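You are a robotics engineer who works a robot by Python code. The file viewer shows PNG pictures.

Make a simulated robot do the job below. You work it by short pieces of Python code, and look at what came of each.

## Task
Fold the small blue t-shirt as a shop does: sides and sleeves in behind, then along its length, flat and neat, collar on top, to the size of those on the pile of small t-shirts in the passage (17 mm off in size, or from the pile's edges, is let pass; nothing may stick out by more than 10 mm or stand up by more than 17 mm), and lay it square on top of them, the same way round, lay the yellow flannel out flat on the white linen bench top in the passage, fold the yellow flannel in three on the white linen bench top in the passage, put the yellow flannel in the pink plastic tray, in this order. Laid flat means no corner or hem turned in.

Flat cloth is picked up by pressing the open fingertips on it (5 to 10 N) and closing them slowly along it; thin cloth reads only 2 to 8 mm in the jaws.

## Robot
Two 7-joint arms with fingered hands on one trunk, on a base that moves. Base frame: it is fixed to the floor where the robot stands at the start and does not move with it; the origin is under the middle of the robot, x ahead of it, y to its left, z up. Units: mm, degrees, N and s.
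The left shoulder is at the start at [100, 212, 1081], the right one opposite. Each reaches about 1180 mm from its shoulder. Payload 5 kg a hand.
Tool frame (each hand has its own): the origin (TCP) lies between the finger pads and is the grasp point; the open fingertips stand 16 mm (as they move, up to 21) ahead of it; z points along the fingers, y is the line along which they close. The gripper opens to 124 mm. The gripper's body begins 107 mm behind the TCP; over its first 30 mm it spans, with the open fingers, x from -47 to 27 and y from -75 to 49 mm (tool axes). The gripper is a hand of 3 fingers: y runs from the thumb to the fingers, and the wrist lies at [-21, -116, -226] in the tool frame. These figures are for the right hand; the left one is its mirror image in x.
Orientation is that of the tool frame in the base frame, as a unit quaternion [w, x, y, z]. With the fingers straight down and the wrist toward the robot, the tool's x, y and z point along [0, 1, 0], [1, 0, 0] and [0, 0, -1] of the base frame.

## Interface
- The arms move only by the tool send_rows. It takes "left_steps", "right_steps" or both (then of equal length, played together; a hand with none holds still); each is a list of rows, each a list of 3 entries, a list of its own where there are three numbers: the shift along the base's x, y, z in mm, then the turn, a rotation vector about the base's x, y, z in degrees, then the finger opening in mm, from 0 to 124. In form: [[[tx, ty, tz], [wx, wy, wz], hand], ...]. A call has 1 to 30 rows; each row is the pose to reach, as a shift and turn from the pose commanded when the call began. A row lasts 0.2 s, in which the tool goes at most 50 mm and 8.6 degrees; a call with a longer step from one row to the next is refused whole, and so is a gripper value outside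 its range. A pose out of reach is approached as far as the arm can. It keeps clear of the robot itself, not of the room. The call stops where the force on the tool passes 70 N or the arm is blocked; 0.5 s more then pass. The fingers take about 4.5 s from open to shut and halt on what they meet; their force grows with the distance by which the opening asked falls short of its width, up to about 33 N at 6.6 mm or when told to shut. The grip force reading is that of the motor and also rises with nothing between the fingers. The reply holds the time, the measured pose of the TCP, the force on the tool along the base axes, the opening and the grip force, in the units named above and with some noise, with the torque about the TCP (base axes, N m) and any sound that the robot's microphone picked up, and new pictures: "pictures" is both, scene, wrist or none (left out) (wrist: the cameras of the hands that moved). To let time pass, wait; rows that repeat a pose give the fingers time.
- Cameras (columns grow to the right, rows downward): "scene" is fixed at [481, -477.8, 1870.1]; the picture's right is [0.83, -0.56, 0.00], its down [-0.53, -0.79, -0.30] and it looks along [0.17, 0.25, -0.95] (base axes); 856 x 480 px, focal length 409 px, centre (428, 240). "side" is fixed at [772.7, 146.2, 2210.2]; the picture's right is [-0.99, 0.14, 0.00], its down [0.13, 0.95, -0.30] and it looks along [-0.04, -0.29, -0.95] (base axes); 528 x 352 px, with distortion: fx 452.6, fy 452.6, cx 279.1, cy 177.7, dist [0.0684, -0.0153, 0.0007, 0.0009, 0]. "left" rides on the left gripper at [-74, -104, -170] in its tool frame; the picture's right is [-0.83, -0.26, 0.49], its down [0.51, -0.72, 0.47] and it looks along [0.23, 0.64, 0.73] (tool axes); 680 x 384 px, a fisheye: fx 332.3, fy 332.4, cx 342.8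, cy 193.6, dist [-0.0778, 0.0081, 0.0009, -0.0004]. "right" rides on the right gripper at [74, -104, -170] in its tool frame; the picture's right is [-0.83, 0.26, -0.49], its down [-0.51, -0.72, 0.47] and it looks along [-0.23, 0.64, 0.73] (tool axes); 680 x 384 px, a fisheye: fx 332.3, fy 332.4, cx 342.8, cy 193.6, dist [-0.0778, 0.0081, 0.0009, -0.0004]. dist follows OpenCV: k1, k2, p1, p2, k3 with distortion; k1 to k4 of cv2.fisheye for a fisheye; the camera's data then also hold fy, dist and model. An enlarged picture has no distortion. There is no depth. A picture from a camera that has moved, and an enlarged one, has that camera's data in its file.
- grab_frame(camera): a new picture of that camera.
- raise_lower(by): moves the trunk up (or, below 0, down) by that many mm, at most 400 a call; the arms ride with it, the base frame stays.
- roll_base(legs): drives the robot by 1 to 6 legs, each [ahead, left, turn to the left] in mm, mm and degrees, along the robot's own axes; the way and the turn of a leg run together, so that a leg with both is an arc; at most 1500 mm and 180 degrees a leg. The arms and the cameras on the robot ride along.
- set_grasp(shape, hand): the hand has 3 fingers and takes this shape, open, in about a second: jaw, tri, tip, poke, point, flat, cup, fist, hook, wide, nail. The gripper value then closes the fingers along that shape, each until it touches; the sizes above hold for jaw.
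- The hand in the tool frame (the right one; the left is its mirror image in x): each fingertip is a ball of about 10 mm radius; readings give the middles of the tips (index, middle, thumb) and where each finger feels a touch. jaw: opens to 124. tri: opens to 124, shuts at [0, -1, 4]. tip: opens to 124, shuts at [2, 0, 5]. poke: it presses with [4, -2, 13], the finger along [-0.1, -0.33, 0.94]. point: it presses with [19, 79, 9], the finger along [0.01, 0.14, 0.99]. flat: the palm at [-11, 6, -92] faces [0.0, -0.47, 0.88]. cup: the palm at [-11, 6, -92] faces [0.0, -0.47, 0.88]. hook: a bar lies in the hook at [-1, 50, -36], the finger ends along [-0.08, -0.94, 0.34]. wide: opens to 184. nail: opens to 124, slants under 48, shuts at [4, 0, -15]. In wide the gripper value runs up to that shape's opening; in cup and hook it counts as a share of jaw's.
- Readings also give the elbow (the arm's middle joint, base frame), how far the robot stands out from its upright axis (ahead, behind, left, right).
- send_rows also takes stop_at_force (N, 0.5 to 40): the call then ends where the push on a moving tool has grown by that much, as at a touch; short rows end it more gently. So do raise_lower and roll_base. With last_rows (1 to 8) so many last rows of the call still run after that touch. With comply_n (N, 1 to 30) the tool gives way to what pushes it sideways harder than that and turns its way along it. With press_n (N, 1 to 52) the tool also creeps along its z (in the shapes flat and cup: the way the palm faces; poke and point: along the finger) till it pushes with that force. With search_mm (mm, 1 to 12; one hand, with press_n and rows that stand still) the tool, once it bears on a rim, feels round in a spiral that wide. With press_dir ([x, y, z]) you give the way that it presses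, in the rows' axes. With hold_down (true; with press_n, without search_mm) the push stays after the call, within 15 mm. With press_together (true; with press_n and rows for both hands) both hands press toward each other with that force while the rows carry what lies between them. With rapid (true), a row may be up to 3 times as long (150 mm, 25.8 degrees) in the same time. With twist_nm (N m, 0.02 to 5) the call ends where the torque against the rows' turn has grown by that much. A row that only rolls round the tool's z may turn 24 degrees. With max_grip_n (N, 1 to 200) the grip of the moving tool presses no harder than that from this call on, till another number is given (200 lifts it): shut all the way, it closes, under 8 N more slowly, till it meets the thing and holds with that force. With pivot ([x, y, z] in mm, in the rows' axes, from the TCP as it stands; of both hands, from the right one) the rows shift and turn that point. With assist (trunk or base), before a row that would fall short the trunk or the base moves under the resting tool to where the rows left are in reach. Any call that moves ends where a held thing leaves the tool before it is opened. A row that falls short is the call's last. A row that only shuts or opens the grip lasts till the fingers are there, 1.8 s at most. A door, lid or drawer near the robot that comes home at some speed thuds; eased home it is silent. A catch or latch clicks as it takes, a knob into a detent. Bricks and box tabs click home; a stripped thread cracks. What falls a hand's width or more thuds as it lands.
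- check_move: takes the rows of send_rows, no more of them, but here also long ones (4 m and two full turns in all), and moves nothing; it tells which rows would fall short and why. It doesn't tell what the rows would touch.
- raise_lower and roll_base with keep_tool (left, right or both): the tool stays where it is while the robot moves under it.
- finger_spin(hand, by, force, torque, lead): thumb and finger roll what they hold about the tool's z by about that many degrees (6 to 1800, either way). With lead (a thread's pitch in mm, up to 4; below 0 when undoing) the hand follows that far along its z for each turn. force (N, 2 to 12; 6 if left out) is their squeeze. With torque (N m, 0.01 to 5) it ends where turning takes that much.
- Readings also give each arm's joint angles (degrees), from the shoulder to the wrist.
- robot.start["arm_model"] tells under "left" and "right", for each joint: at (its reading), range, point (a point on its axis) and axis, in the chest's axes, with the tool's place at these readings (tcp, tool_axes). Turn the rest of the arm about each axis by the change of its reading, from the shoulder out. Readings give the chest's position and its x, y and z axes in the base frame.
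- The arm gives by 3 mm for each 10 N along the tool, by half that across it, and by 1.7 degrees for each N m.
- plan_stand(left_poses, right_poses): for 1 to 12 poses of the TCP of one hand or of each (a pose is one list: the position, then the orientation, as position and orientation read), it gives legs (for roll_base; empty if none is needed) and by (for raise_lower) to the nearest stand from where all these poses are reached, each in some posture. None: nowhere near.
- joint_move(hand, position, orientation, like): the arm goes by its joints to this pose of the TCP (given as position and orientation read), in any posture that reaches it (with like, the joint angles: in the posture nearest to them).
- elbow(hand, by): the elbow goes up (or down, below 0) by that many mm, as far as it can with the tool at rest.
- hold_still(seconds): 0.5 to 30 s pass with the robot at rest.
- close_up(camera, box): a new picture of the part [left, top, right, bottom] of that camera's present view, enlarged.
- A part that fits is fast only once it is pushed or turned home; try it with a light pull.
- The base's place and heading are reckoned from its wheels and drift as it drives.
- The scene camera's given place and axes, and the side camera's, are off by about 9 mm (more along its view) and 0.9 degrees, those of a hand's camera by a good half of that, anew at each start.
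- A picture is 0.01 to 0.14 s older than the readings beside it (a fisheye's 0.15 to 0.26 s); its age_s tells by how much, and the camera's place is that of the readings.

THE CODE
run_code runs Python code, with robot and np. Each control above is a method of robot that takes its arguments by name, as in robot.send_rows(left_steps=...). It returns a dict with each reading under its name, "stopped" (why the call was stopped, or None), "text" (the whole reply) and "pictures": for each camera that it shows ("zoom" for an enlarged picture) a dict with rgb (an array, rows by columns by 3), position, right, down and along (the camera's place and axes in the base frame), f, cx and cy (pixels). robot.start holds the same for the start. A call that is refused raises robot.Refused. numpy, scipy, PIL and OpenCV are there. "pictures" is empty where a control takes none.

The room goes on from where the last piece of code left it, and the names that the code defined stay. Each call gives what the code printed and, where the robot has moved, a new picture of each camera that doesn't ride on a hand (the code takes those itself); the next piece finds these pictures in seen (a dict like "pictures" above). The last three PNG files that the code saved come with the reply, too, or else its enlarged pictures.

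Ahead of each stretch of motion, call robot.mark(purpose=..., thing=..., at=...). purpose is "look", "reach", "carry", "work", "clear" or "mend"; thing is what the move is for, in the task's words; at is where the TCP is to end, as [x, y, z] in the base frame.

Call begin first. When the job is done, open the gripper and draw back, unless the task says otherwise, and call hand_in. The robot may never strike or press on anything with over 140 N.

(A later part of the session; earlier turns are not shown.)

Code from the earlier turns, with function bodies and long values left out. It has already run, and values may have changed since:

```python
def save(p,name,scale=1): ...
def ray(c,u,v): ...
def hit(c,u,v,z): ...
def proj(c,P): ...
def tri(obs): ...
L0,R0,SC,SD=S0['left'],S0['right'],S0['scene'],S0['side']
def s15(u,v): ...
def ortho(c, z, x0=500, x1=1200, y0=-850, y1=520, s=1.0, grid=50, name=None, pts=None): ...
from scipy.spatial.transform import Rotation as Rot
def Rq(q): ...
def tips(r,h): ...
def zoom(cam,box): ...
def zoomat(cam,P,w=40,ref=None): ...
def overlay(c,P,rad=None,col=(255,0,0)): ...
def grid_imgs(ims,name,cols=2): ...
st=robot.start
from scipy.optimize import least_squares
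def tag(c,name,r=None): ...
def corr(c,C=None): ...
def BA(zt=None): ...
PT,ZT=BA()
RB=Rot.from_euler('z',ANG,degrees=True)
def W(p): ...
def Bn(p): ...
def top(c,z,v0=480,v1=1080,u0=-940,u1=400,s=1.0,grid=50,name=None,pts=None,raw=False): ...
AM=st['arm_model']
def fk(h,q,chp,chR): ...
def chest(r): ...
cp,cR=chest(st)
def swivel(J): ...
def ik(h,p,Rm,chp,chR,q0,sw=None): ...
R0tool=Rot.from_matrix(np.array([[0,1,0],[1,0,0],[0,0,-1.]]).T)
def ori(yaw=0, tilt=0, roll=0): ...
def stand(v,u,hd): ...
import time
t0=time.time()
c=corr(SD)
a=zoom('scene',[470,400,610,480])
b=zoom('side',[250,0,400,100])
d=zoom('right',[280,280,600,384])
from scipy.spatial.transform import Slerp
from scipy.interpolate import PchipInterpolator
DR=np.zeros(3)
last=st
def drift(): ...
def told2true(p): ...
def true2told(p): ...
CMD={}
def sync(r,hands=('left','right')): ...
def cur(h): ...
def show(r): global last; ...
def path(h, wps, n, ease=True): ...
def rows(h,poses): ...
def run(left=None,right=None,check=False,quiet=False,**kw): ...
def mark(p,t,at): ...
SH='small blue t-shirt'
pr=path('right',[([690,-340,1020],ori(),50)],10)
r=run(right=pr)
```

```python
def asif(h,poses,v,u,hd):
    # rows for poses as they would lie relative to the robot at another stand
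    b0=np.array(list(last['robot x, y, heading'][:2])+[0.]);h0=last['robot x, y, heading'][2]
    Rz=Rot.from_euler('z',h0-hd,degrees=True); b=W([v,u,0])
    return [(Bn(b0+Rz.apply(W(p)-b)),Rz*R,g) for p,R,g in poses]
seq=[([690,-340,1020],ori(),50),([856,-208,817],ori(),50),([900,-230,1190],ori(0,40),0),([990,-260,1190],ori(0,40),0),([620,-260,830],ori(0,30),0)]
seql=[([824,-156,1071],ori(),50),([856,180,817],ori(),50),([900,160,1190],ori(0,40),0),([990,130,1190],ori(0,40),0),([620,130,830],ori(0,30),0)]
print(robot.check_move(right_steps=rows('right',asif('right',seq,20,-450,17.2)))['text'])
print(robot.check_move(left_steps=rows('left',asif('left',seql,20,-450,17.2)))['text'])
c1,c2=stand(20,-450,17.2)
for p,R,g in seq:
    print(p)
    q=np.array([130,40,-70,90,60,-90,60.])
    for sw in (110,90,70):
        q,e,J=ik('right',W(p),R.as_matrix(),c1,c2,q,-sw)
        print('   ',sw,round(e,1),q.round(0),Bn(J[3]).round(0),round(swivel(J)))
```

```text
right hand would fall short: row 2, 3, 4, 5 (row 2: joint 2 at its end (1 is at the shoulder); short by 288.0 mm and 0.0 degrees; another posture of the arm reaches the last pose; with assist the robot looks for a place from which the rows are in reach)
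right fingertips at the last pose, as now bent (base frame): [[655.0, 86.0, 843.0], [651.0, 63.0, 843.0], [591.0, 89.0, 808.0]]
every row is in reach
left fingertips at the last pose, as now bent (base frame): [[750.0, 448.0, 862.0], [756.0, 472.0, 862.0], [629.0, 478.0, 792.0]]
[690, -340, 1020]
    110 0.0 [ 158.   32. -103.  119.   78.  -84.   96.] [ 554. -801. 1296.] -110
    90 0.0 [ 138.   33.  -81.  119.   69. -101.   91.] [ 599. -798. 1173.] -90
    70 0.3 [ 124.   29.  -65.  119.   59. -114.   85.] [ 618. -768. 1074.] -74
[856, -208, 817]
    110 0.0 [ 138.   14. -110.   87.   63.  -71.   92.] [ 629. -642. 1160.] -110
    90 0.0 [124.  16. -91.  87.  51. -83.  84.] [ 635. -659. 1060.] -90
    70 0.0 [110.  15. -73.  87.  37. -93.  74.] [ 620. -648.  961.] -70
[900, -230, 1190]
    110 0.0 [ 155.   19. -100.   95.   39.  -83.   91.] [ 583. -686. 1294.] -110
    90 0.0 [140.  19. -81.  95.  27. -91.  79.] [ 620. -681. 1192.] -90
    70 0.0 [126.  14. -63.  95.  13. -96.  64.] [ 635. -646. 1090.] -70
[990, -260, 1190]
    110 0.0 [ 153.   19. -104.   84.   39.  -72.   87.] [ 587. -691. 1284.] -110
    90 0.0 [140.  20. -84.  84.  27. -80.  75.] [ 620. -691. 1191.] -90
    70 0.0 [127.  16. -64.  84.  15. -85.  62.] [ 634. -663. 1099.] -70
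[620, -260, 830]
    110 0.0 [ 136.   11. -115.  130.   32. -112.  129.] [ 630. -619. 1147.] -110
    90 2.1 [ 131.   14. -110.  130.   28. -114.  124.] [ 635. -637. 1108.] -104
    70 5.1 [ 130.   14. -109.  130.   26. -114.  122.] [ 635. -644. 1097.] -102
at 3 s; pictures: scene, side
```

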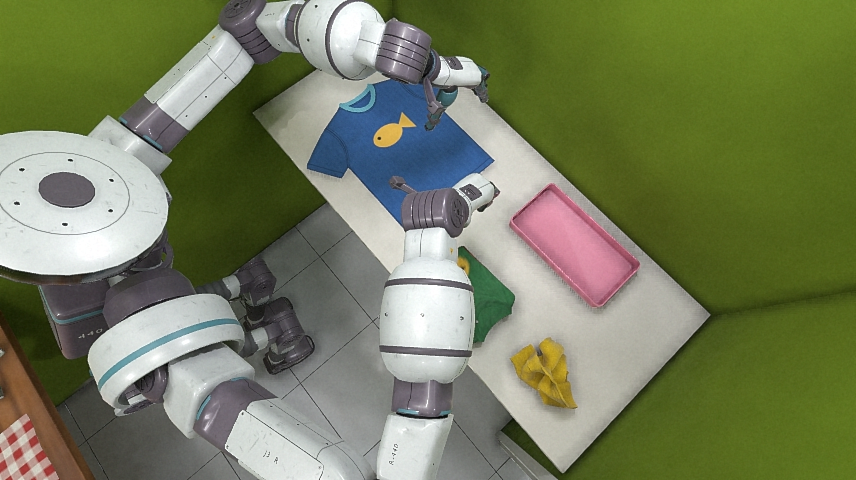

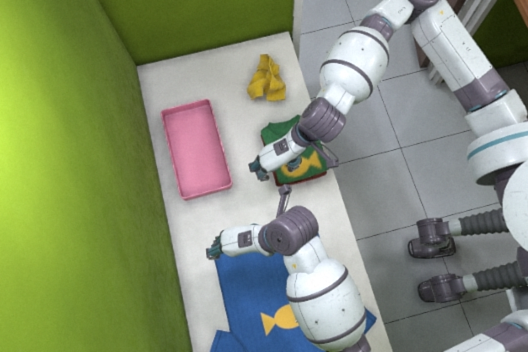

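```python
c1,c2=chest(last)
q0=np.array(last['right_joint angles'])
for tgt,sw in (([720,-350,1010],85),([720,-350,1010],95)):
    q,e,J=ik('right',W(tgt),ori().as_matrix(),c1,c2,np.array([150,60,-100,110,80,-70,50.]),-sw)
    print(q.round(0),e)
    for s in np.linspace(0,1,9):
        p,Rm,J=fk('right',q0+(q-q0)*s,c1,c2); print('  ',Bn(p).round(0),'elb',Bn(J[3]).round(0),'wr',Bn(J[5]).round(0),'cam',Bn(p+Rm@[74,-104,-170]).round(0))
```

```text
[138.  61. -84. 112.  75. -76.  46.] 2.5442505070436123e-13
   [ 690. -341. 1021.] elb [ 240. -652. 1216.] wr [ 574. -362. 1247.] cam [ 586. -266. 1191.]
   [ 659. -465. 1046.] elb [ 153. -672. 1229.] wr [ 535. -452. 1268.] cam [ 567. -364. 1209.]
   [ 617. -556. 1045.] elb [  82. -687. 1201.] wr [ 492. -532. 1265.] cam [ 539. -448. 1211.]
   [ 590. -600. 1018.] elb [  44. -697. 1148.] wr [ 463. -586. 1238.] cam [ 518. -501. 1192.]
   [ 593. -595.  982.] elb [  47. -702. 1088.] wr [ 465. -604. 1201.] cam [ 520. -515. 1164.]
   [ 623. -549.  957.] elb [  89. -701. 1045.] wr [ 495. -583. 1175.] cam [ 544. -487. 1145.]
   [ 664. -478.  956.] elb [ 154. -693. 1035.] wr [ 541. -528. 1173.] cam [ 577. -427. 1143.]
   [ 698. -403.  976.] elb [ 224. -678. 1066.] wr [ 582. -451. 1197.] cam [ 604. -349. 1159.]
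   [ 720. -350. 1010.] elb [ 277. -653. 1136.] wr [ 604. -371. 1236.] cam [ 616. -276. 1180.]
[ 154.   60. -105.  112.   79.  -67.   48.] 4.118028807777275e-12
   [ 690. -341. 1021.] elb [ 240. -652. 1216.] wr [ 574. -362. 1247.] cam [ 586. -266. 1191.]
   [ 657. -468. 1045.] elb [ 147. -672. 1232.] wr [ 533. -457. 1267.] cam [ 566. -368. 1209.]
   [ 615. -558. 1040.] elb [  74. -687. 1202.] wr [ 488. -541. 1259.] cam [ 536. -455. 1208.]
   [ 592. -595. 1007.] elb [  38. -697. 1144.] wr [ 461. -593. 1225.] cam [ 517. -506. 1185.]
   [ 603. -577.  970.] elb [  49. -702. 1085.] wr [ 470. -603. 1184.] cam [ 524. -511. 1156.]
   [ 639. -516.  949.] elb [  99. -701. 1049.] wr [ 508. -571. 1160.] cam [ 553. -472. 1139.]
   [ 678. -438.  954.] elb [ 168. -692. 1055.] wr [ 555. -507. 1165.] cam [ 586. -403. 1142.]
   [ 706. -373.  975.] elb [ 230. -675. 1107.] wr [ 590. -432. 1194.] cam [ 608. -328. 1159.]
   [ 720. -350. 1010.] elb [ 261. -649. 1196.] wr [ 604. -371. 1236.] cam [ 616. -276. 1180.]
at 3 s; pictures: none, as the robot has not moved
```

```python
def quat(R): x,y,z_,w=R.as_quat(); return [float(w),float(x),float(y),float(z_)]
tgt=[730,-350,1010]
q,e,J=ik('right',W(tgt),ori().as_matrix(),c1,c2,np.array([150,60,-100,110,80,-70,50.]),-92)
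mark('reach',SH,[856,-208,820])
try:
    r=robot.joint_move(hand='right',position=W(tgt).round(1).tolist(),orientation=quat(ori()),like=q.round(1).tolist())
    show(r); CMD['right']=[W(tgt),ori(),50.]
except robot.Refused as ex: print('refused',ex)
```

```text
t 12.7 stopped None
  left [ 824.6 -156.  1071.1] F [-0.1 -0.3  0.4] w 123.7 g 0.1 elb [ 597.  273. 1129.] sw 76 [131  20 -70  90  60 -97  62]
  right [ 729.8 -349.6 1010. ] F [-0.1  0.  -0.8] w 49.8 g 0.0 elb [ 277. -649. 1163.] sw -90 [145  60 -93 111  76 -72  47]
at 13 s; pictures: scene, side
```

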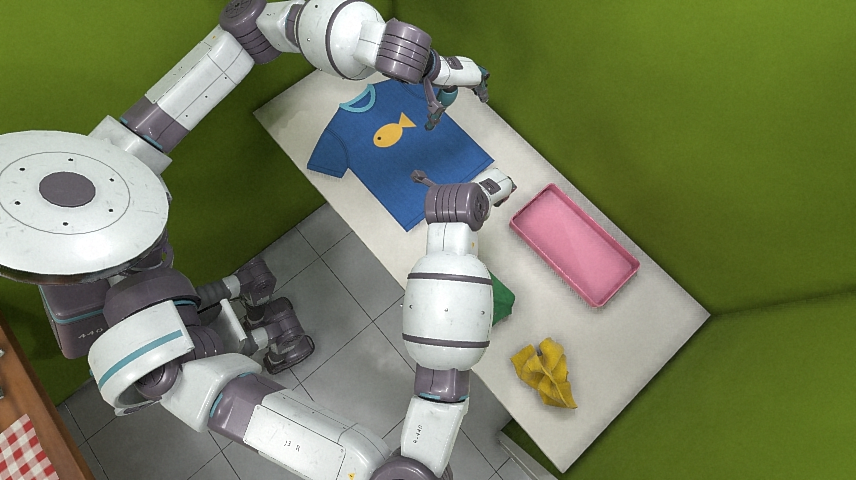

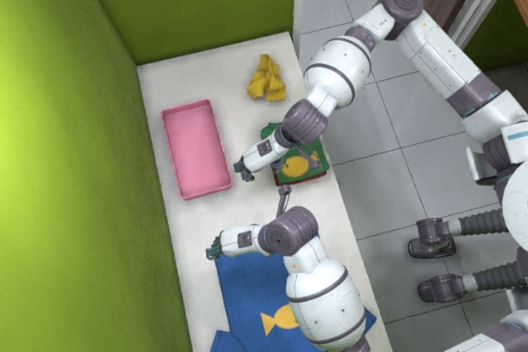

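```python
def leg_to(v,u,hd):
    x,y,h0=last['robot x, y, heading']; d=true2told(W([v,u,0]))[:2]-[x,y]; t=hd-DR[2]-h0
    a=np.radians(h0+t/2); k=1 if abs(t)<1e-3 else np.radians(t/2)/np.sin(np.radians(t/2))
    return [round(float(k*(d[0]*np.cos(a)+d[1]*np.sin(a))),1),round(float(k*(-d[0]*np.sin(a)+d[1]*np.cos(a))),1),round(float(t),1)]
lg=leg_to(10,-445,10.2);print(lg)
mark('reach',SH,[856,180,820])
r=robot.roll_base(legs=[lg],keep_tool='both');show(r);sync(r);print(r['text'])
```

```text
[28.5, -445.4, 10.2]
t 22.2 stopped None
  left [ 830.  -156.4 1071.7] F [-0.3  0.1  0.2] w 123.7 g 0.0 elb [ 422.  135. 1089.] sw 69 [125  50 -61  98  71 -88  34]
  right [ 734.2 -350.  1010.3] F [-0.3  0.2 -0.3] w 49.8 g 0.1 elb [ 552. -809. 1234.] sw -101 [147  26 -94 110  72 -87  88]
clock: 22.2
left_position: [843.1, -51.1, 1071.7]
left_orientation: [0.0, 0.708, 0.706, -0.001]
left_contact_force: [-0.3, 0.1, 0.2]
left_moment: [-0.01, -0.03, 0.01]
left_grip_width: 123.7
left_grip_force: 0.0
left_shape: jaw
left_fingertips: [[-8.6, 70.7, 4.2], [16.7, 71.9, 5.6], [0.4, -72.7, 1.9]]
left_joint angles: [124.8, 49.9, -60.8, 98.1, 71.2, -87.6, 33.5]
left_elbow: [401.9, 186.9, 1088.8]
right_position: [772.3, -255.2, 1010.3]
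right_orientation: [0.001, 0.664, 0.748, -0.002]
right_contact_force: [-0.3, 0.2, -0.3]
right_moment: [-0.01, -0.07, -0.01]
right_grip_width: 49.8
right_grip_force: 0.1
right_shape: jaw
right_fingertips: [[7.4, 33.4, 5.6], [-16.5, 35.0, 5.3], [0.0, -36.3, 3.9]]
right_joint angles: [146.9, 26.2, -93.9, 110.1, 72.1, -86.8, 87.6]
right_elbow: [648.9, -733.0, 1234.0]
trunk travel left (down, up): [-270.0, 294.0]
robot x, y, heading: [68.5, -435.8, 10.0]
stands out: [930.0, 300.0, 650.0, 460.0]
chest position: [154.3, -422.0, 1092.7]
chest axes: [[0.7927, 0.1385, -0.5937], [-0.1723, 0.985, -0.0002], [0.5848, 0.1024, 0.8047]]
at 22 s; pictures: scene, side
```

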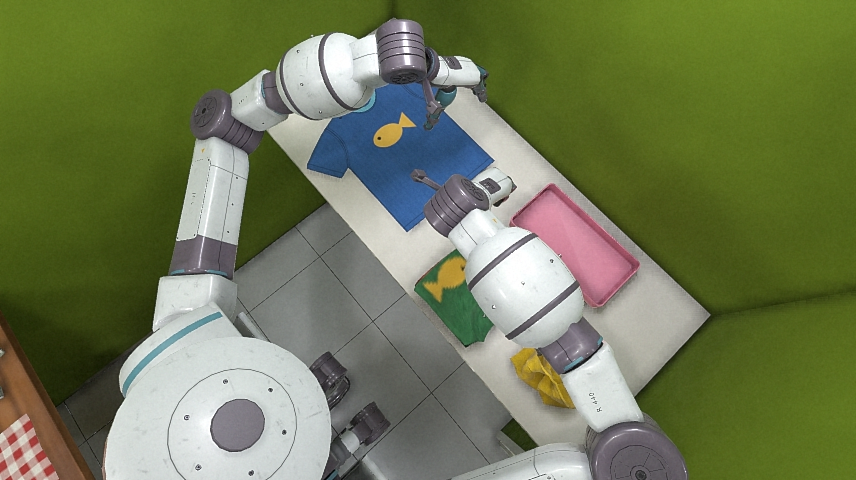

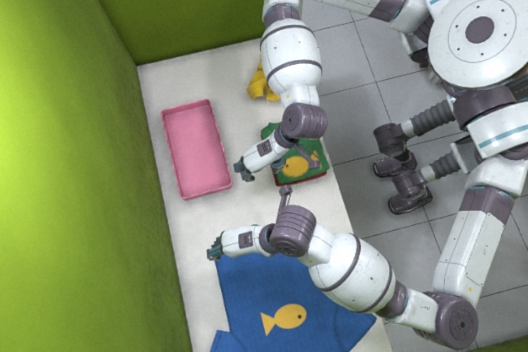

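```python
def grab(cam):
    r=robot.grab_frame(camera=cam); return fix(list(r['pictures'].values())[0],cam)
def fix(c,cam):
    c=tag(dict(c),cam,last)
    if cam in('left','right'):
        R=drift()[0]; c['position']=told2true(c['position']); c['Rt']=R*c['Rt']
        for k in('right','down','along'): c[k]=R.apply(np.array(c[k],float))
    return c
def zm(cam,box): return fix(zoom(cam,box),cam)
def zat(cam,P,w):
    # enlarged picture about bench point P with half width w px
    c=grab(cam); u,v=proj(corr(c),W(P))[0]; H,Wd=c['rgb'].shape[:2]; h=min(w*H/Wd,H/2) if cam in('scene','side') else min(w*0.5,H/2)
    u=min(max(u,w),Wd-w); v=min(max(v,h),H-h)
    return zm(cam,[u-w,v-h,u+w,v+h])
C1=zm('left',[260,220,540,384]);C2=zat('right',[768,-50,803],130)
LM=np.array([PT[k] for k in('hemF','hemN','eye','tailU','tailD','pitN','pitF')])
save(overlay(corr(C1),LM),'a.png');save(overlay(corr(C2),LM),'b.png')
print(proj(corr(C1),LM).round(0),proj(corr(C2),LM).round(0))
```

```text
[[361. 147.]
 [816. 738.]
 [176. 642.]
 [ 97. 471.]
 [167. 426.]
 [299. 972.]
 [103. 318.]] [[290. 317.]
 [190. 454.]
 [ 78. 306.]
 [133. 268.]
 [169. 286.]
 [-50. 380.]
 [195. 260.]]
at 22 s; pictures: a.png, b.png
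```

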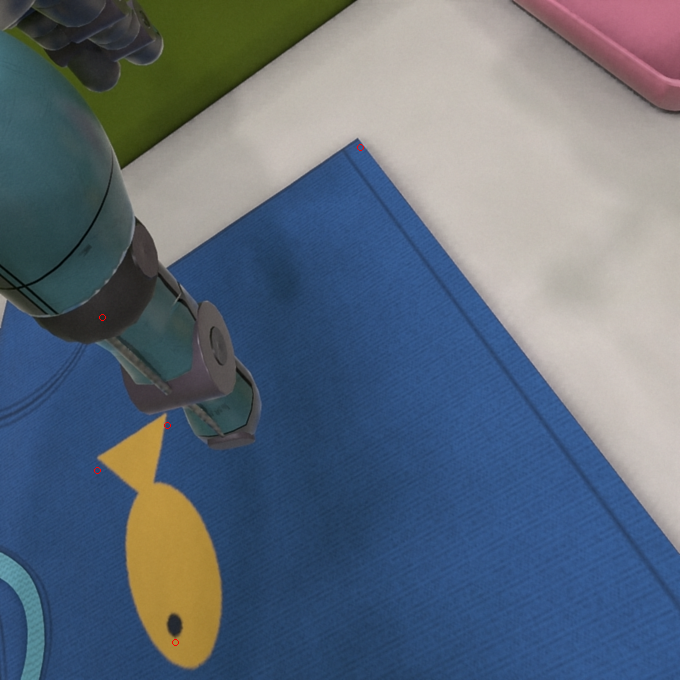

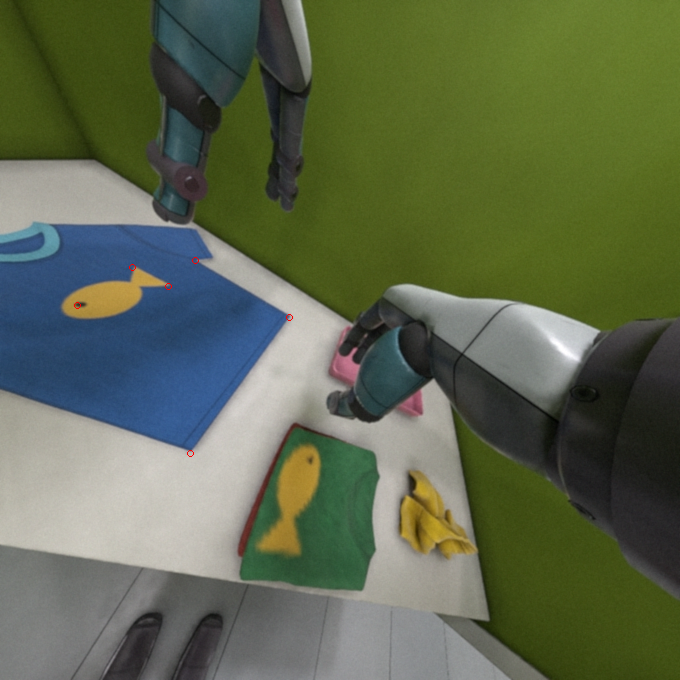

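```python
def offs(c,obs):
    cc=corr(c)
    def res(x):
        o=dict(cc);o['position']=cc['position']+x
        return np.concatenate([proj(o,p)[0]-[u,v] for p,u,v in obs])
    s=least_squares(res,np.zeros(3)); return RB.inv().apply(s.x).round(1),s.fun.round(1)
print(offs(C1,[(PT['hemF'],358,138),(PT['eye'],174.5,625),(PT['tailU'],97,458),(PT['tailD'],166,414)]))
print(offs(C2,[(PT['hemF'],290,316),(PT['hemN'],192,451),(PT['eye'],80,304.5),(PT['tailU'],135,267),(PT['tailD'],171,286),(PT['peye'],310,460),(PT['bNR'],489,620)]))
for k,u,v in [('hemF',358,138),('eye',174.5,625),('tailU',97,458),('tailD',166,414)]: print(k,RB.inv().apply(PT[k]-hit(corr(C1),u,v,PT[k][2])).round(1))
for k,u,v in [('hemF',290,316),('hemN',192,451),('eye',80,304.5),('peye',310,460),('bNR',489,620)]: print(k,RB.inv().apply(PT[k]-hit(corr(C2),u,v,PT[k][2])).round(1))
```

```text
(array([-7.4,  2.7, -0.6]), array([-0.1,  0.2, -0. ,  0.3, -0.1,  0.1,  0.3, -0.7]))
(array([-2.3,  2. , -3.3]), array([ 0.8,  0.3,  0.5,  1.5, -0.4, -0.2, -0.7, -0.7, -0.8, -0.9,  1.9,
        1.3, -1.5, -1.9]))
hemF [-7.9  3.   0. ]
eye [-7.6  2.4  0. ]
tailU [-7.7  2.5  0. ]
tailD [-7.3  2.1  0. ]
hemF [-4.2 -0.7  0. ]
hemN [-3.5 -0.3  0. ]
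eye [-3.1 -0.3  0. ]
peye [-3.2 -1.   0. ]
bNR [ 0.9 11.5  0. ]
at 22 s; pictures: none, as the robot has not moved
```

```python
DR[:]=[-5.7,0.8,0]
pl=path('left',[([850,100,930],ori(),56),([859,178,840],ori(),50)],15)
pr=path('right',[([830,-235,910],ori(),50),([857,-208,840],ori(),50)],15)
run(left=pl,right=pr,check=True)
mark('reach',SH,[858,178,820])
r=run(left=pl,right=pr)
cl=zm('left',[220,120,480,380]);cr=zm('right',[200,120,460,380])
grid_imgs([cl['rgb'],cr['rgb']],'a.png')
print(r['left_fingertips'],r['right_fingertips'])
```

```text
every row is in reach
left fingertips at the last pose, as now bent (base frame): [[907.0, 283.0, 836.0], [905.0, 308.0, 835.0], [764.0, 274.0, 838.0]]
right fingertips at the last pose, as now bent (base frame): [[915.0, -88.0, 835.0], [919.0, -112.0, 835.0], [846.0, -105.0, 836.0]]
t 25.7 stopped None
  left [859.5 178.5 839.5] F [-0.2 -0.1  0.5] w 50.0 g 0.1 elb [ 304.  205. 1014.] sw 77 [105  65 -61  76  76 -61   6]
  right [ 857.6 -207.5  840.2] F [-0.4 -0.1 -0.1] w 49.8 g 0.1 elb [ 599. -643. 1131.] sw -103 [ 133    6 -101   81   61  -74   84]
   {"left joints allow a turn about the tool's z of": [80.0, -150.0], "right joints allow a turn about the tool's z of": [90.0, -140.0]}
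[[-8.3, 34.1, 5.4], [15.8, 35.1, 4.3], [0.5, -35.6, 3.2]] [[7.4, 33.4, 5.6], [-16.5, 35.0, 5.3], [0.0, -36.3, 3.9]]
at 26 s; pictures: scene, side, a.png
```

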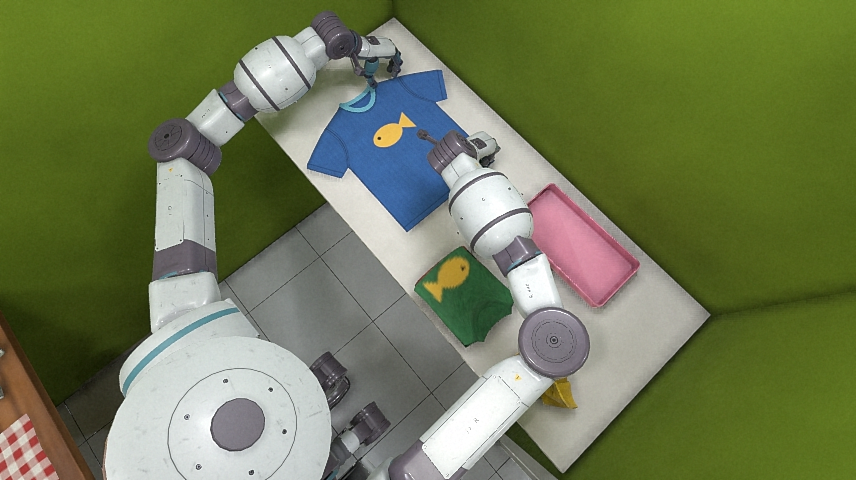

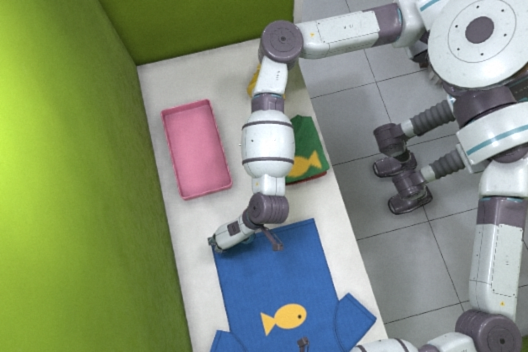

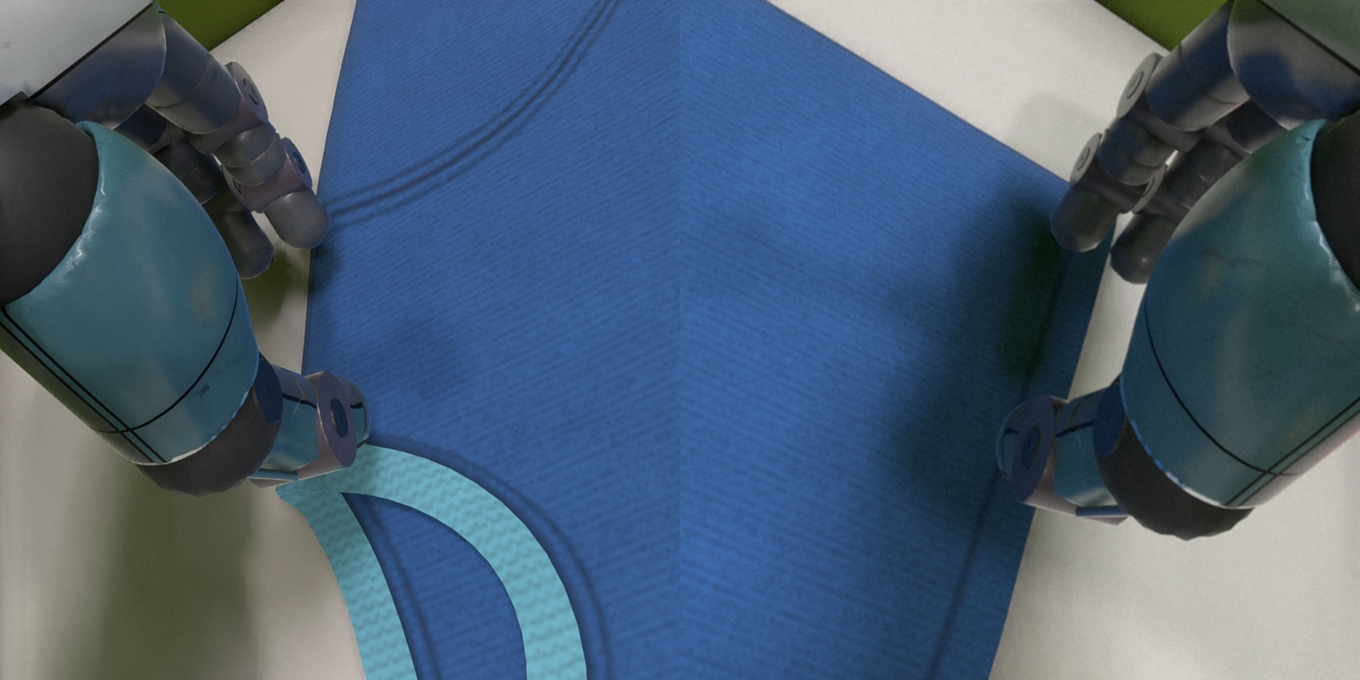

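```python
def tipsB(h,r=None): return Bn(told2true(tips(r or last,h)))
print(tipsB('left').round(0),tipsB('right').round(0))
grid_imgs([top(cl,804,v0=740,v1=980,u0=60,u1=300,s=2.5,grid=20,pts=list(tipsB('left'))+[Bn(PT['colF'])]),top(cr,804,v0=740,v1=980,u0=-320,u1=-80,s=2.5,grid=20,pts=list(tipsB('right'))+[Bn(PT['hemF'])])],'a.png')
```

```text
[[894. 170. 834.]
 [895. 194. 835.]
 [824. 179. 836.]] [[ 891. -200.  835.]
 [ 893. -224.  835.]
 [ 821. -208.  836.]]
at 26 s; pictures: a.png
```

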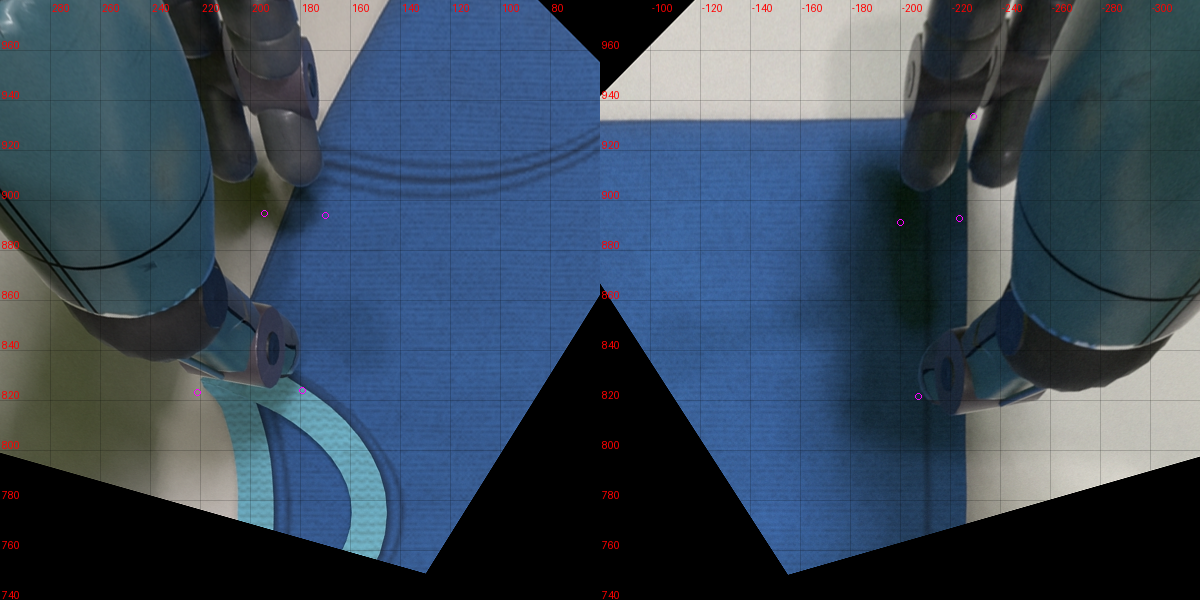

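```python
mark('reach',SH,[860,170,818])
r=run(left=path('left',[([861,170,825],None,50)],3),right=path('right',[([857,-206,825],None,50)],3))
def hold(h,gs): 
    p,R,g=cur(h); return [(p,R,x) for x in gs]
r=run(left=hold('left',[50]*5),right=hold('right',[50]*5),press_n=7)
print(r['text'])
```

```text
t 26.7 stopped None
  left [861.6 169.4 825.1] F [-0.1  0.   0.3] w 50.2 g 0.0 elb [ 305.  203. 1009.] sw 77 [104  64 -61  76  75 -60   7]
  right [ 856.8 -206.5  825.3] F [ 0.2  0.1 -0.2] w 49.8 g 0.0 elb [ 599. -641. 1122.] sw -102 [ 132    6 -102   80   60  -74   84]
   {"left joints allow a turn about the tool's z of": [80.0, -150.0], "right joints allow a turn about the tool's z of": [90.0, -140.0]}
t 28.2 stopped None
  left [861.1 169.4 819. ] F [0.8 1.1 5.8] w 49.8 g 0.0 elb [ 305.  203. 1006.] sw 77 [104  64 -61  76  74 -59   7]
  right [ 857.4 -206.7  815.6] F [-0.4 -0.3  8. ] w 50.2 g 0.1 elb [ 600. -641. 1114.] sw -102 [ 131    6 -102   80   59  -73   85]
   {'left_mean force': [0.17, 0.44, 3.07], 'right_mean force': [-0.03, 0.03, 2.89], "left joints allow a turn about the tool's z of": [80.0, -150.0], "right joints allow a turn about the tool's z of": [90.0, -140.0]}
clock: 28.2
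left_position: [838.8, 275.2, 819.0]
left_orientation: [0.002, 0.663, 0.749, 0.001]
left_contact_force: [0.7, 1.2, 5.8]
left_mean force: [0.17, 0.44, 3.07]
left_moment: [-0.06, 0.15, -0.02]
left_grip_width: 49.8
left_grip_force: 0.0
left_shape: jaw
left_fingertips: [[-9.7, 34.0, 5.5], [15.8, 35.1, 4.3], [-0.1, -35.0, 4.3]]
left_joint angles: [103.6, 64.3, -60.8, 76.1, 74.5, -58.8, 6.8]
left_elbow: [283.0, 239.1, 1006.2]
right_position: [882.2, -98.4, 815.6]
right_orientation: [0.0, 0.661, 0.751, 0.001]
right_contact_force: [-0.4, -0.4, 8.0]
right_mean force: [-0.03, 0.03, 2.89]
right_moment: [-0.06, -0.03, -0.04]
right_grip_width: 50.2
right_grip_force: 0.1
right_shape: jaw
right_fingertips: [[7.4, 33.4, 5.6], [-16.6, 34.9, 4.1], [0.0, -36.3, 3.9]]
right_joint angles: [131.2, 6.1, -101.8, 80.1, 59.2, -73.1, 84.7]
right_elbow: [681.1, -561.2, 1114.0]
left joints allow a turn about the tool's z of: [80.0, -150.0]
right joints allow a turn about the tool's z of: [90.0, -140.0]
trunk travel left (down, up): [-270.0, 294.0]
robot x, y, heading: [68.5, -435.9, 10.0]
stands out: [960.0, 300.0, 710.0, 310.0]
chest position: [153.1, -422.9, 1093.3]
chest axes: [[0.7935, 0.139, -0.5926], [-0.1722, 0.9851, 0.0005], [0.5838, 0.1016, 0.8055]]
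at 28 s; pictures: scene, side
```

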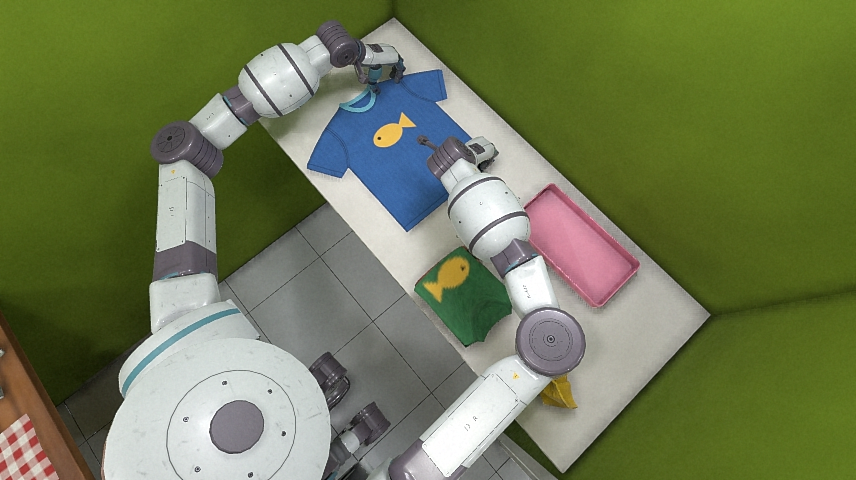

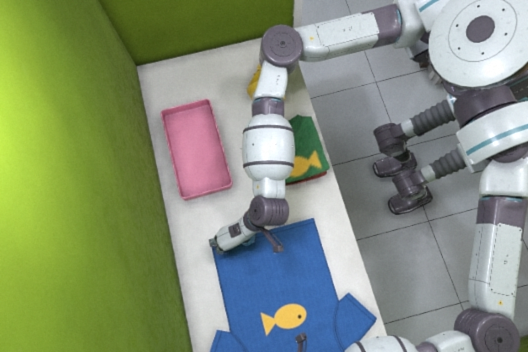

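```python
mark('work',SH,[860,170,818])
gs=[46,42,38,34,30,26,22,18,14,10,5,0,0,0]
r=run(left=hold('left',gs),right=hold('right',gs),press_n=7)
def handcams(name='a.png',w=130):
    global cl,cr
    cl=zm('left',[340-w,240-w,340+w,min(384,240+w)]);cr=zm('right',[340-w,240-w,340+w,min(384,240+w)])
    grid_imgs([cl['rgb'],cr['rgb']],name)
handcams()
print(r['left_fingertips'],r['right_fingertips'])
def sceneshirt(name='b.png',z=805,**k):
    global zs,zd
    zs=zm('scene',[270,40,560,270]);zd=zm('side',[180,180,400,352])
    kk=dict(u0=-360,u1=380,s=1.0);kk.update(k)
    grid_imgs([top(zs,z,**kk),top(zd,z,**kk)],name)
sceneshirt()
```

```text
t 35.1 stopped None
  left [861.  167.7 817.4] F [-0.9 -1.9  7.5] w 4.9 g 33.3 elb [ 304.  203. 1005.] sw 78 [103  64 -61  76  75 -58   7]
  right [ 856.9 -207.4  814.9] F [-0.1 -1.4  8. ] w 2.9 g 32.9 elb [ 599. -642. 1112.] sw -102 [ 131    6 -102   80   59  -73   85]
   {'left_mean force': [0.26, -0.38, 6.76], 'right_mean force': [0.13, 0.42, 6.85], "left joints allow a turn about the tool's z of": [80.0, -150.0], "right joints allow a turn about the tool's z of": [90.0, -140.0]}
[[-6.1, 13.4, 3.8], [15.4, 7.0, 1.8], [0.1, -6.0, 0.3]] [[11.2, 11.2, 4.2], [-15.5, 7.1, 2.6], [1.6, -6.2, 2.1]]
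at 35 s; pictures: scene, side, a.png, b.png
```

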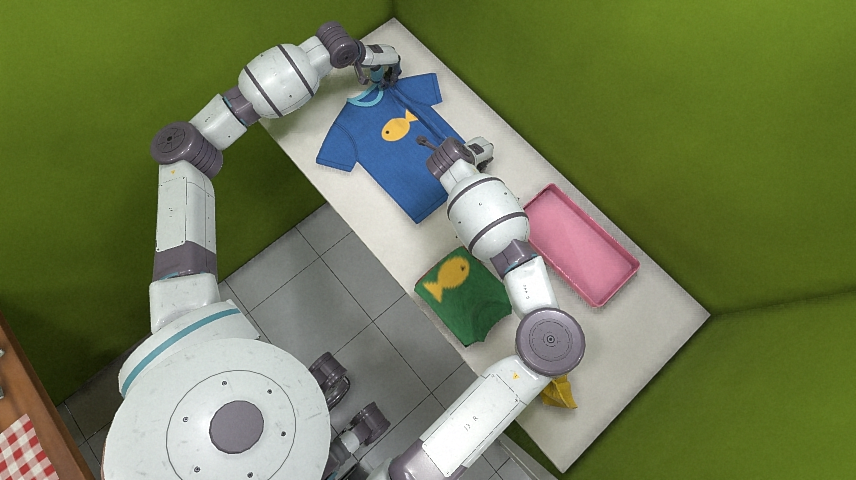

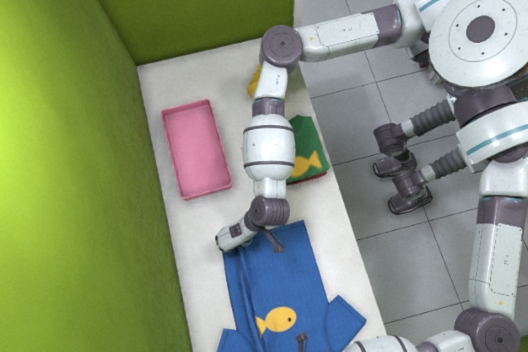

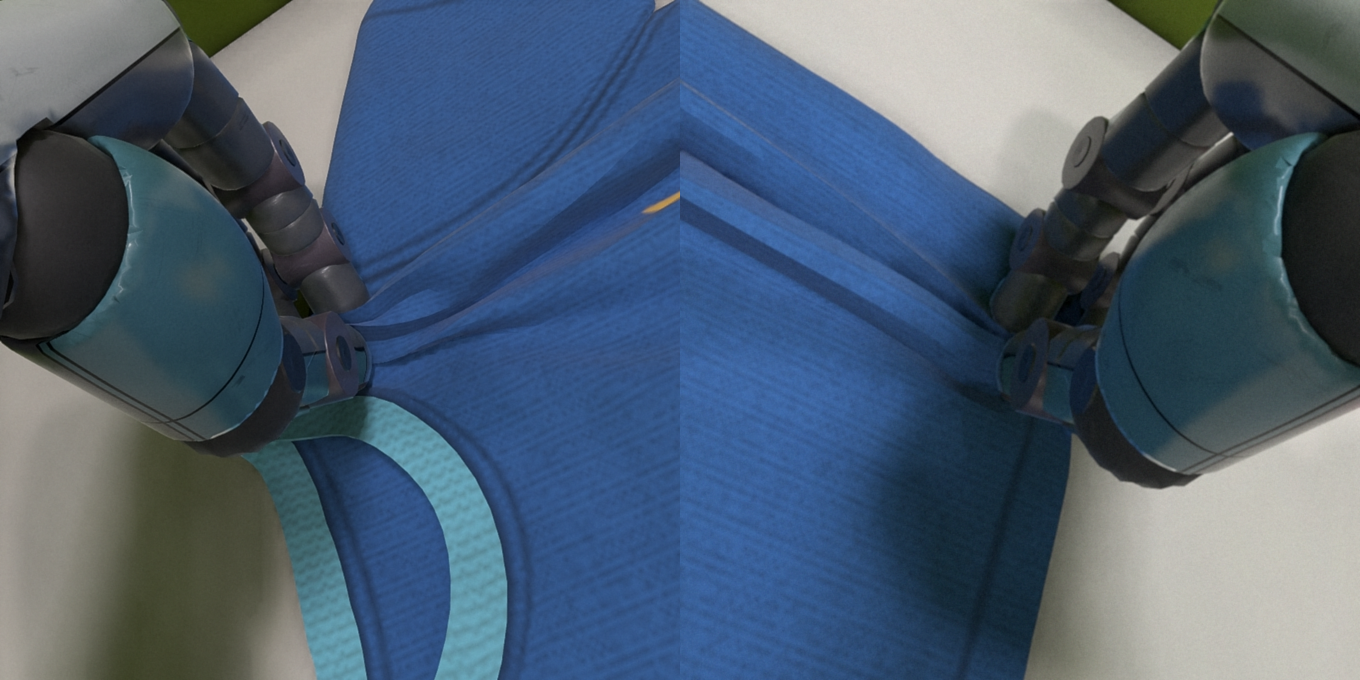

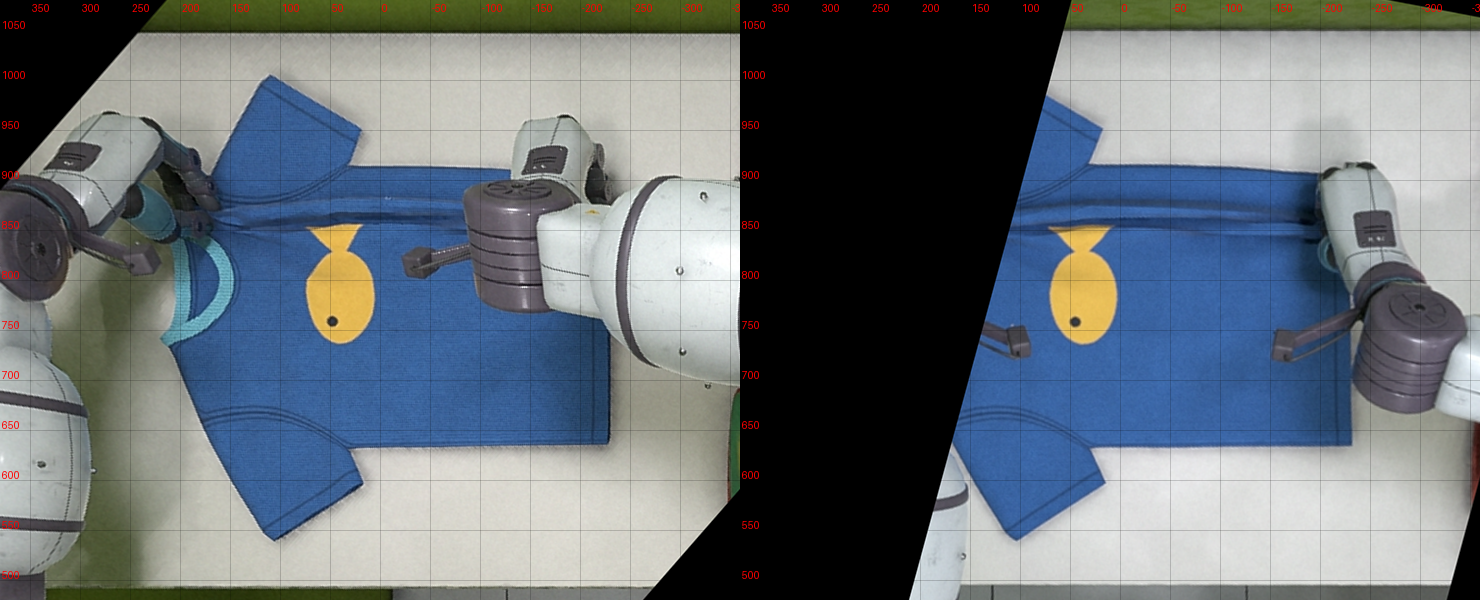

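```python
for h in('left','right'): CMD[h][2]=0.
pl=path('left',[([864,168,870],ori(0,3),0),([900,150,1010],ori(0,18),0),([985,112,1170],ori(0,30),0)],20)
pr=path('right',[([861,-209,868],ori(0,3),0),([897,-227,1008],ori(0,18),0),([982,-265,1168],ori(0,30),0)],20)
run(left=pl,right=pr,check=True)
mark('work',SH,[985,112,1170])
r=run(left=pl,right=pr)
def wide(name='a.png'):
    global cl,cr
    cl=zm('left',[300,130,680,384]);cr=zm('right',[0,130,380,384]);grid_imgs([cl['rgb'],cr['rgb']],name)
wide()
zs=zm('scene',[300,10,560,200]);save(zs,'b.png')
```

```text
every row is in reach
left fingertips at the last pose, as now bent (base frame): [[983.0, 232.0, 1167.0], [974.0, 253.0, 1166.0], [964.0, 235.0, 1161.0]]
right fingertips at the last pose, as now bent (base frame): [[1025.0, -133.0, 1165.0], [1023.0, -154.0, 1164.0], [1009.0, -141.0, 1159.0]]
t 39.8 stopped None
  left [ 985.5  113.6 1164.8] F [ 1.  -1.9 -0.8] w 4.8 g 33.4 elb [ 389.  158. 1083.] sw 59 [123  54 -53  70  65 -55   9]
  right [ 982.8 -264.2 1163.2] F [-0.5  2.6 -0.9] w 0.0 g 32.8 elb [ 564. -675. 1263.] sw -106 [149  10 -97  75  49 -70  77]
   {"left joints allow a turn about the tool's z of": [70.0, -130.0], "right joints allow a turn about the tool's z of": [80.0, -110.0]}
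at 41 s; pictures: scene, side, a.png, b.png
```

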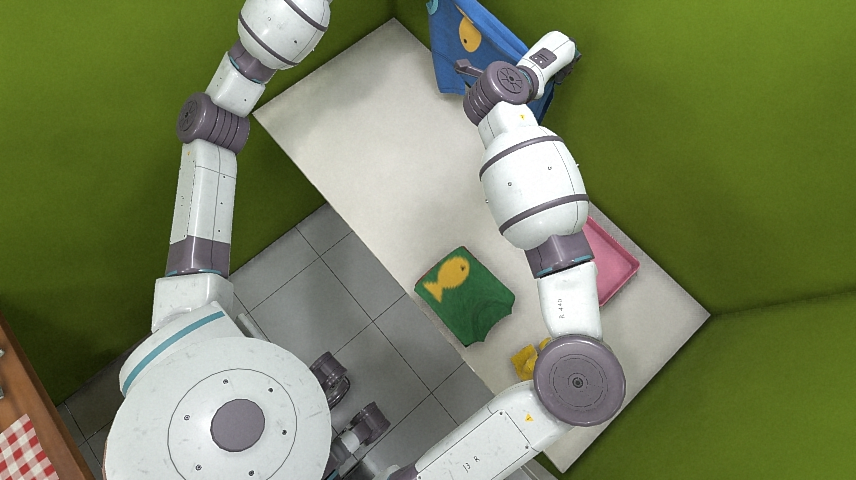

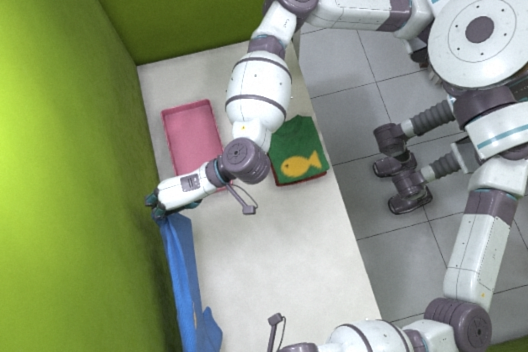

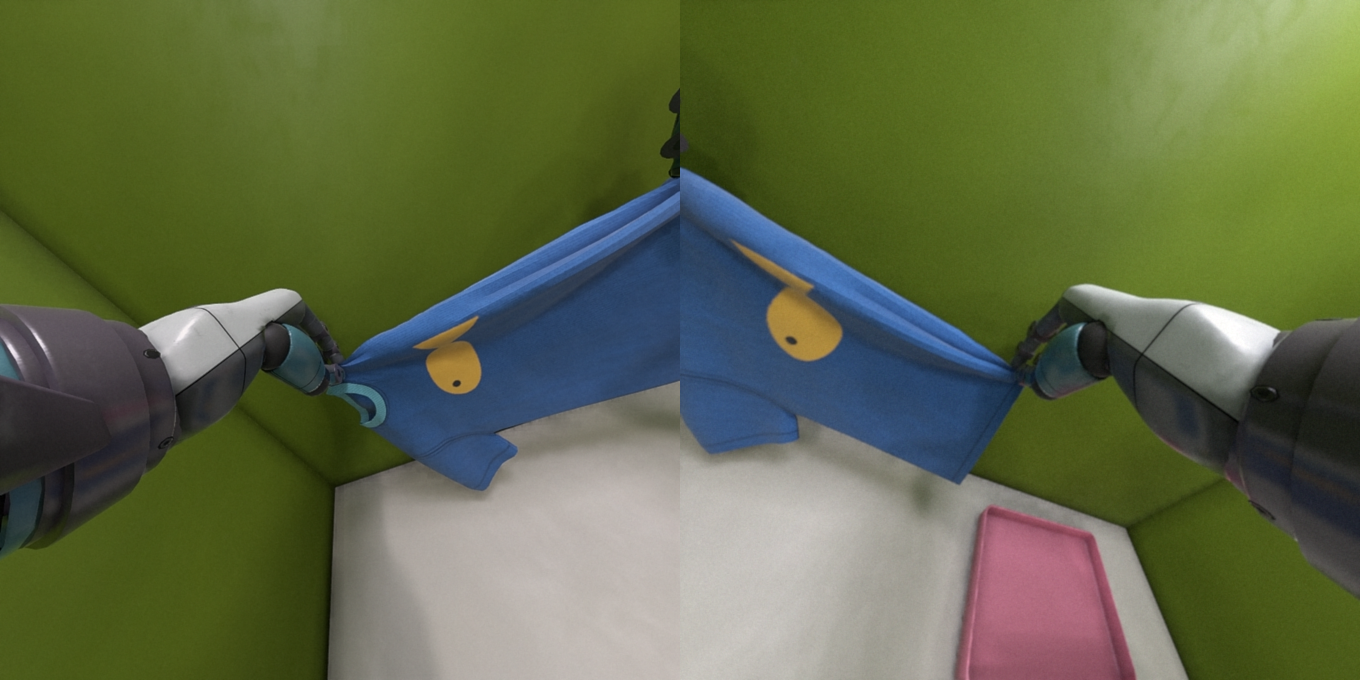

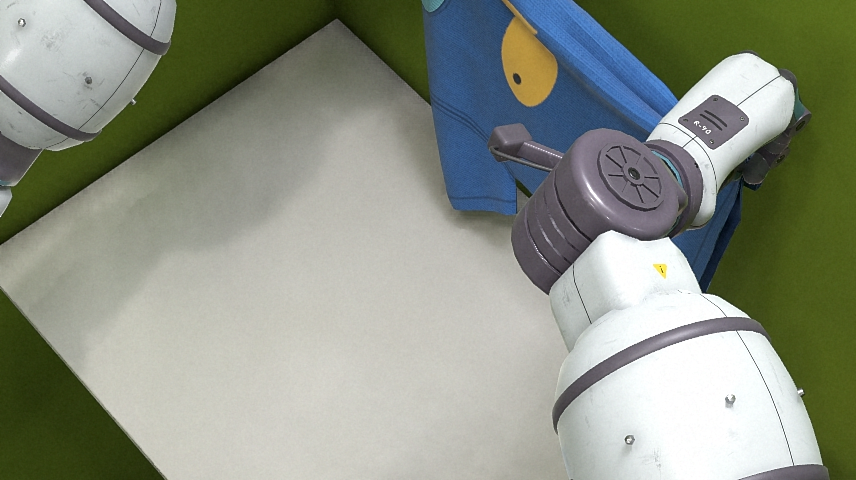

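```python
def T(*obs):
    P,e=tri([(corr(c),u,v) for c,u,v in obs]); return Bn(P).round(1),e
print(T((cl,483,490),(cr,30,453),(zs,452,209)))
print(T((cl,516,450),(cr,118,440),(zs,517,215)))
print(T((cl,457,383),(cr,111,340),(zs,517,78)))
zd=zm('side',[130,190,290,352]);save(zd,'a.png',1.5)
c3=zat('right',[985,-200,1100],90);save(c3,'b.png')
r=robot.grab_frame(camera='scene');print(r['text'][:300])
```

```text
(array([954.8,  29.2, 840.8]), [6.9, 0.8, 6.5])
(array([976. , -47.6, 885.8]), [3.3, 2.1, 2.4])
(array([ 985.9,  -14.3, 1054. ]), [4.6, 3.2, 2.6])
taken
at 41 s; pictures: a.png, b.png
```

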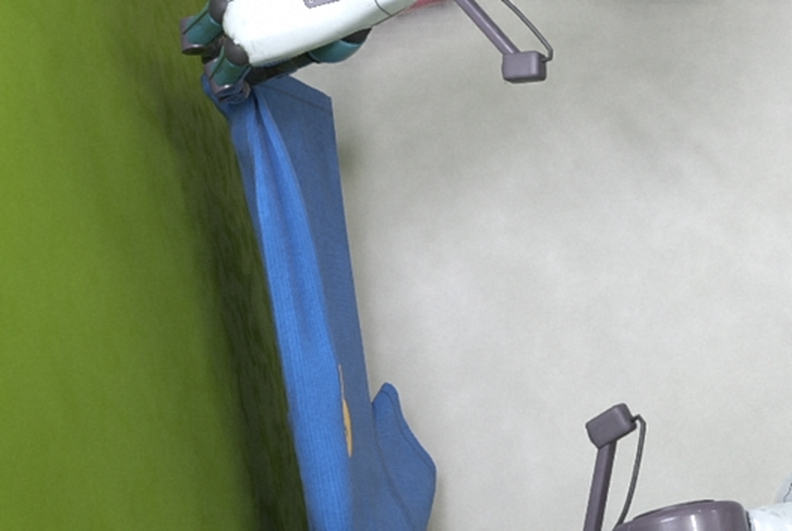

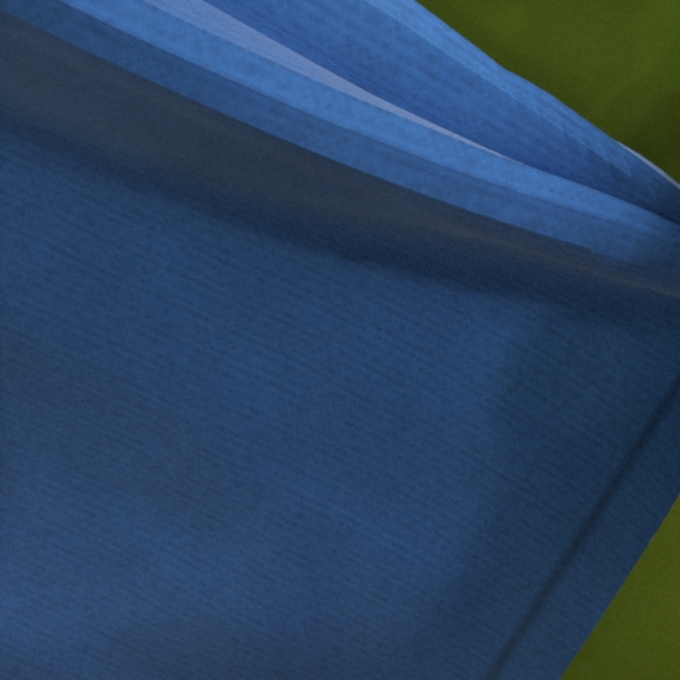

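```python
def both(wps,n,du=376,**k):
    # wps: (v,u_left,z,tilt)
    pl=path('left',[([v+1.5,u,z_+1],ori(0,t),0) for v,u,z_,t in wps],n,**k)
    pr=path('right',[([v-1.5,u-du,z_-1],ori(0,t),0) for v,u,z_,t in wps],n,**k)
    return pl,pr
pl,pr=both([(975,112,1132,30),(900,112,1100,30),(780,112,1020,30),(650,112,905,30),(562,112,835,30)],25)
run(left=pl,right=pr,check=True)
pl,pr=both([(975,112,1132,30),(900,112,1100,30),(790,112,1030,30)],13)
mark('work',SH,[562,112,835])
r=run(left=pl,right=pr)
wide()
zd=zm('side',[130,190,330,352]);save(zd,'b.png',1.5)
```

```text
every row is in reach
left fingertips at the last pose, as now bent (base frame): [[565.0, 179.0, 833.0], [556.0, 200.0, 832.0], [546.0, 182.0, 827.0]]
right fingertips at the last pose, as now bent (base frame): [[605.0, -178.0, 829.0], [602.0, -206.0, 830.0], [593.0, -191.0, 827.0]]
t 44.0 stopped None
  left [ 791.5  113.7 1025.7] F [ 0.9 -1.4 -0.5] w 4.8 g 33.5 elb [ 164.  251. 1064.] sw 80 [101  83 -52 107  62 -42  31]
  right [ 788.8 -262.6 1023.9] F [-0.3  2.5 -1.1] w 0.0 g 32.9 elb [ 568. -720. 1241.] sw -109 [ 147   15 -101  110   41  -88  102]
   {"left joints allow a turn about the tool's z of": [190.0, -140.0], "right joints allow a turn about the tool's z of": [80.0, -250.0]}
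at 45 s; pictures: scene, side, a.png, b.png
```

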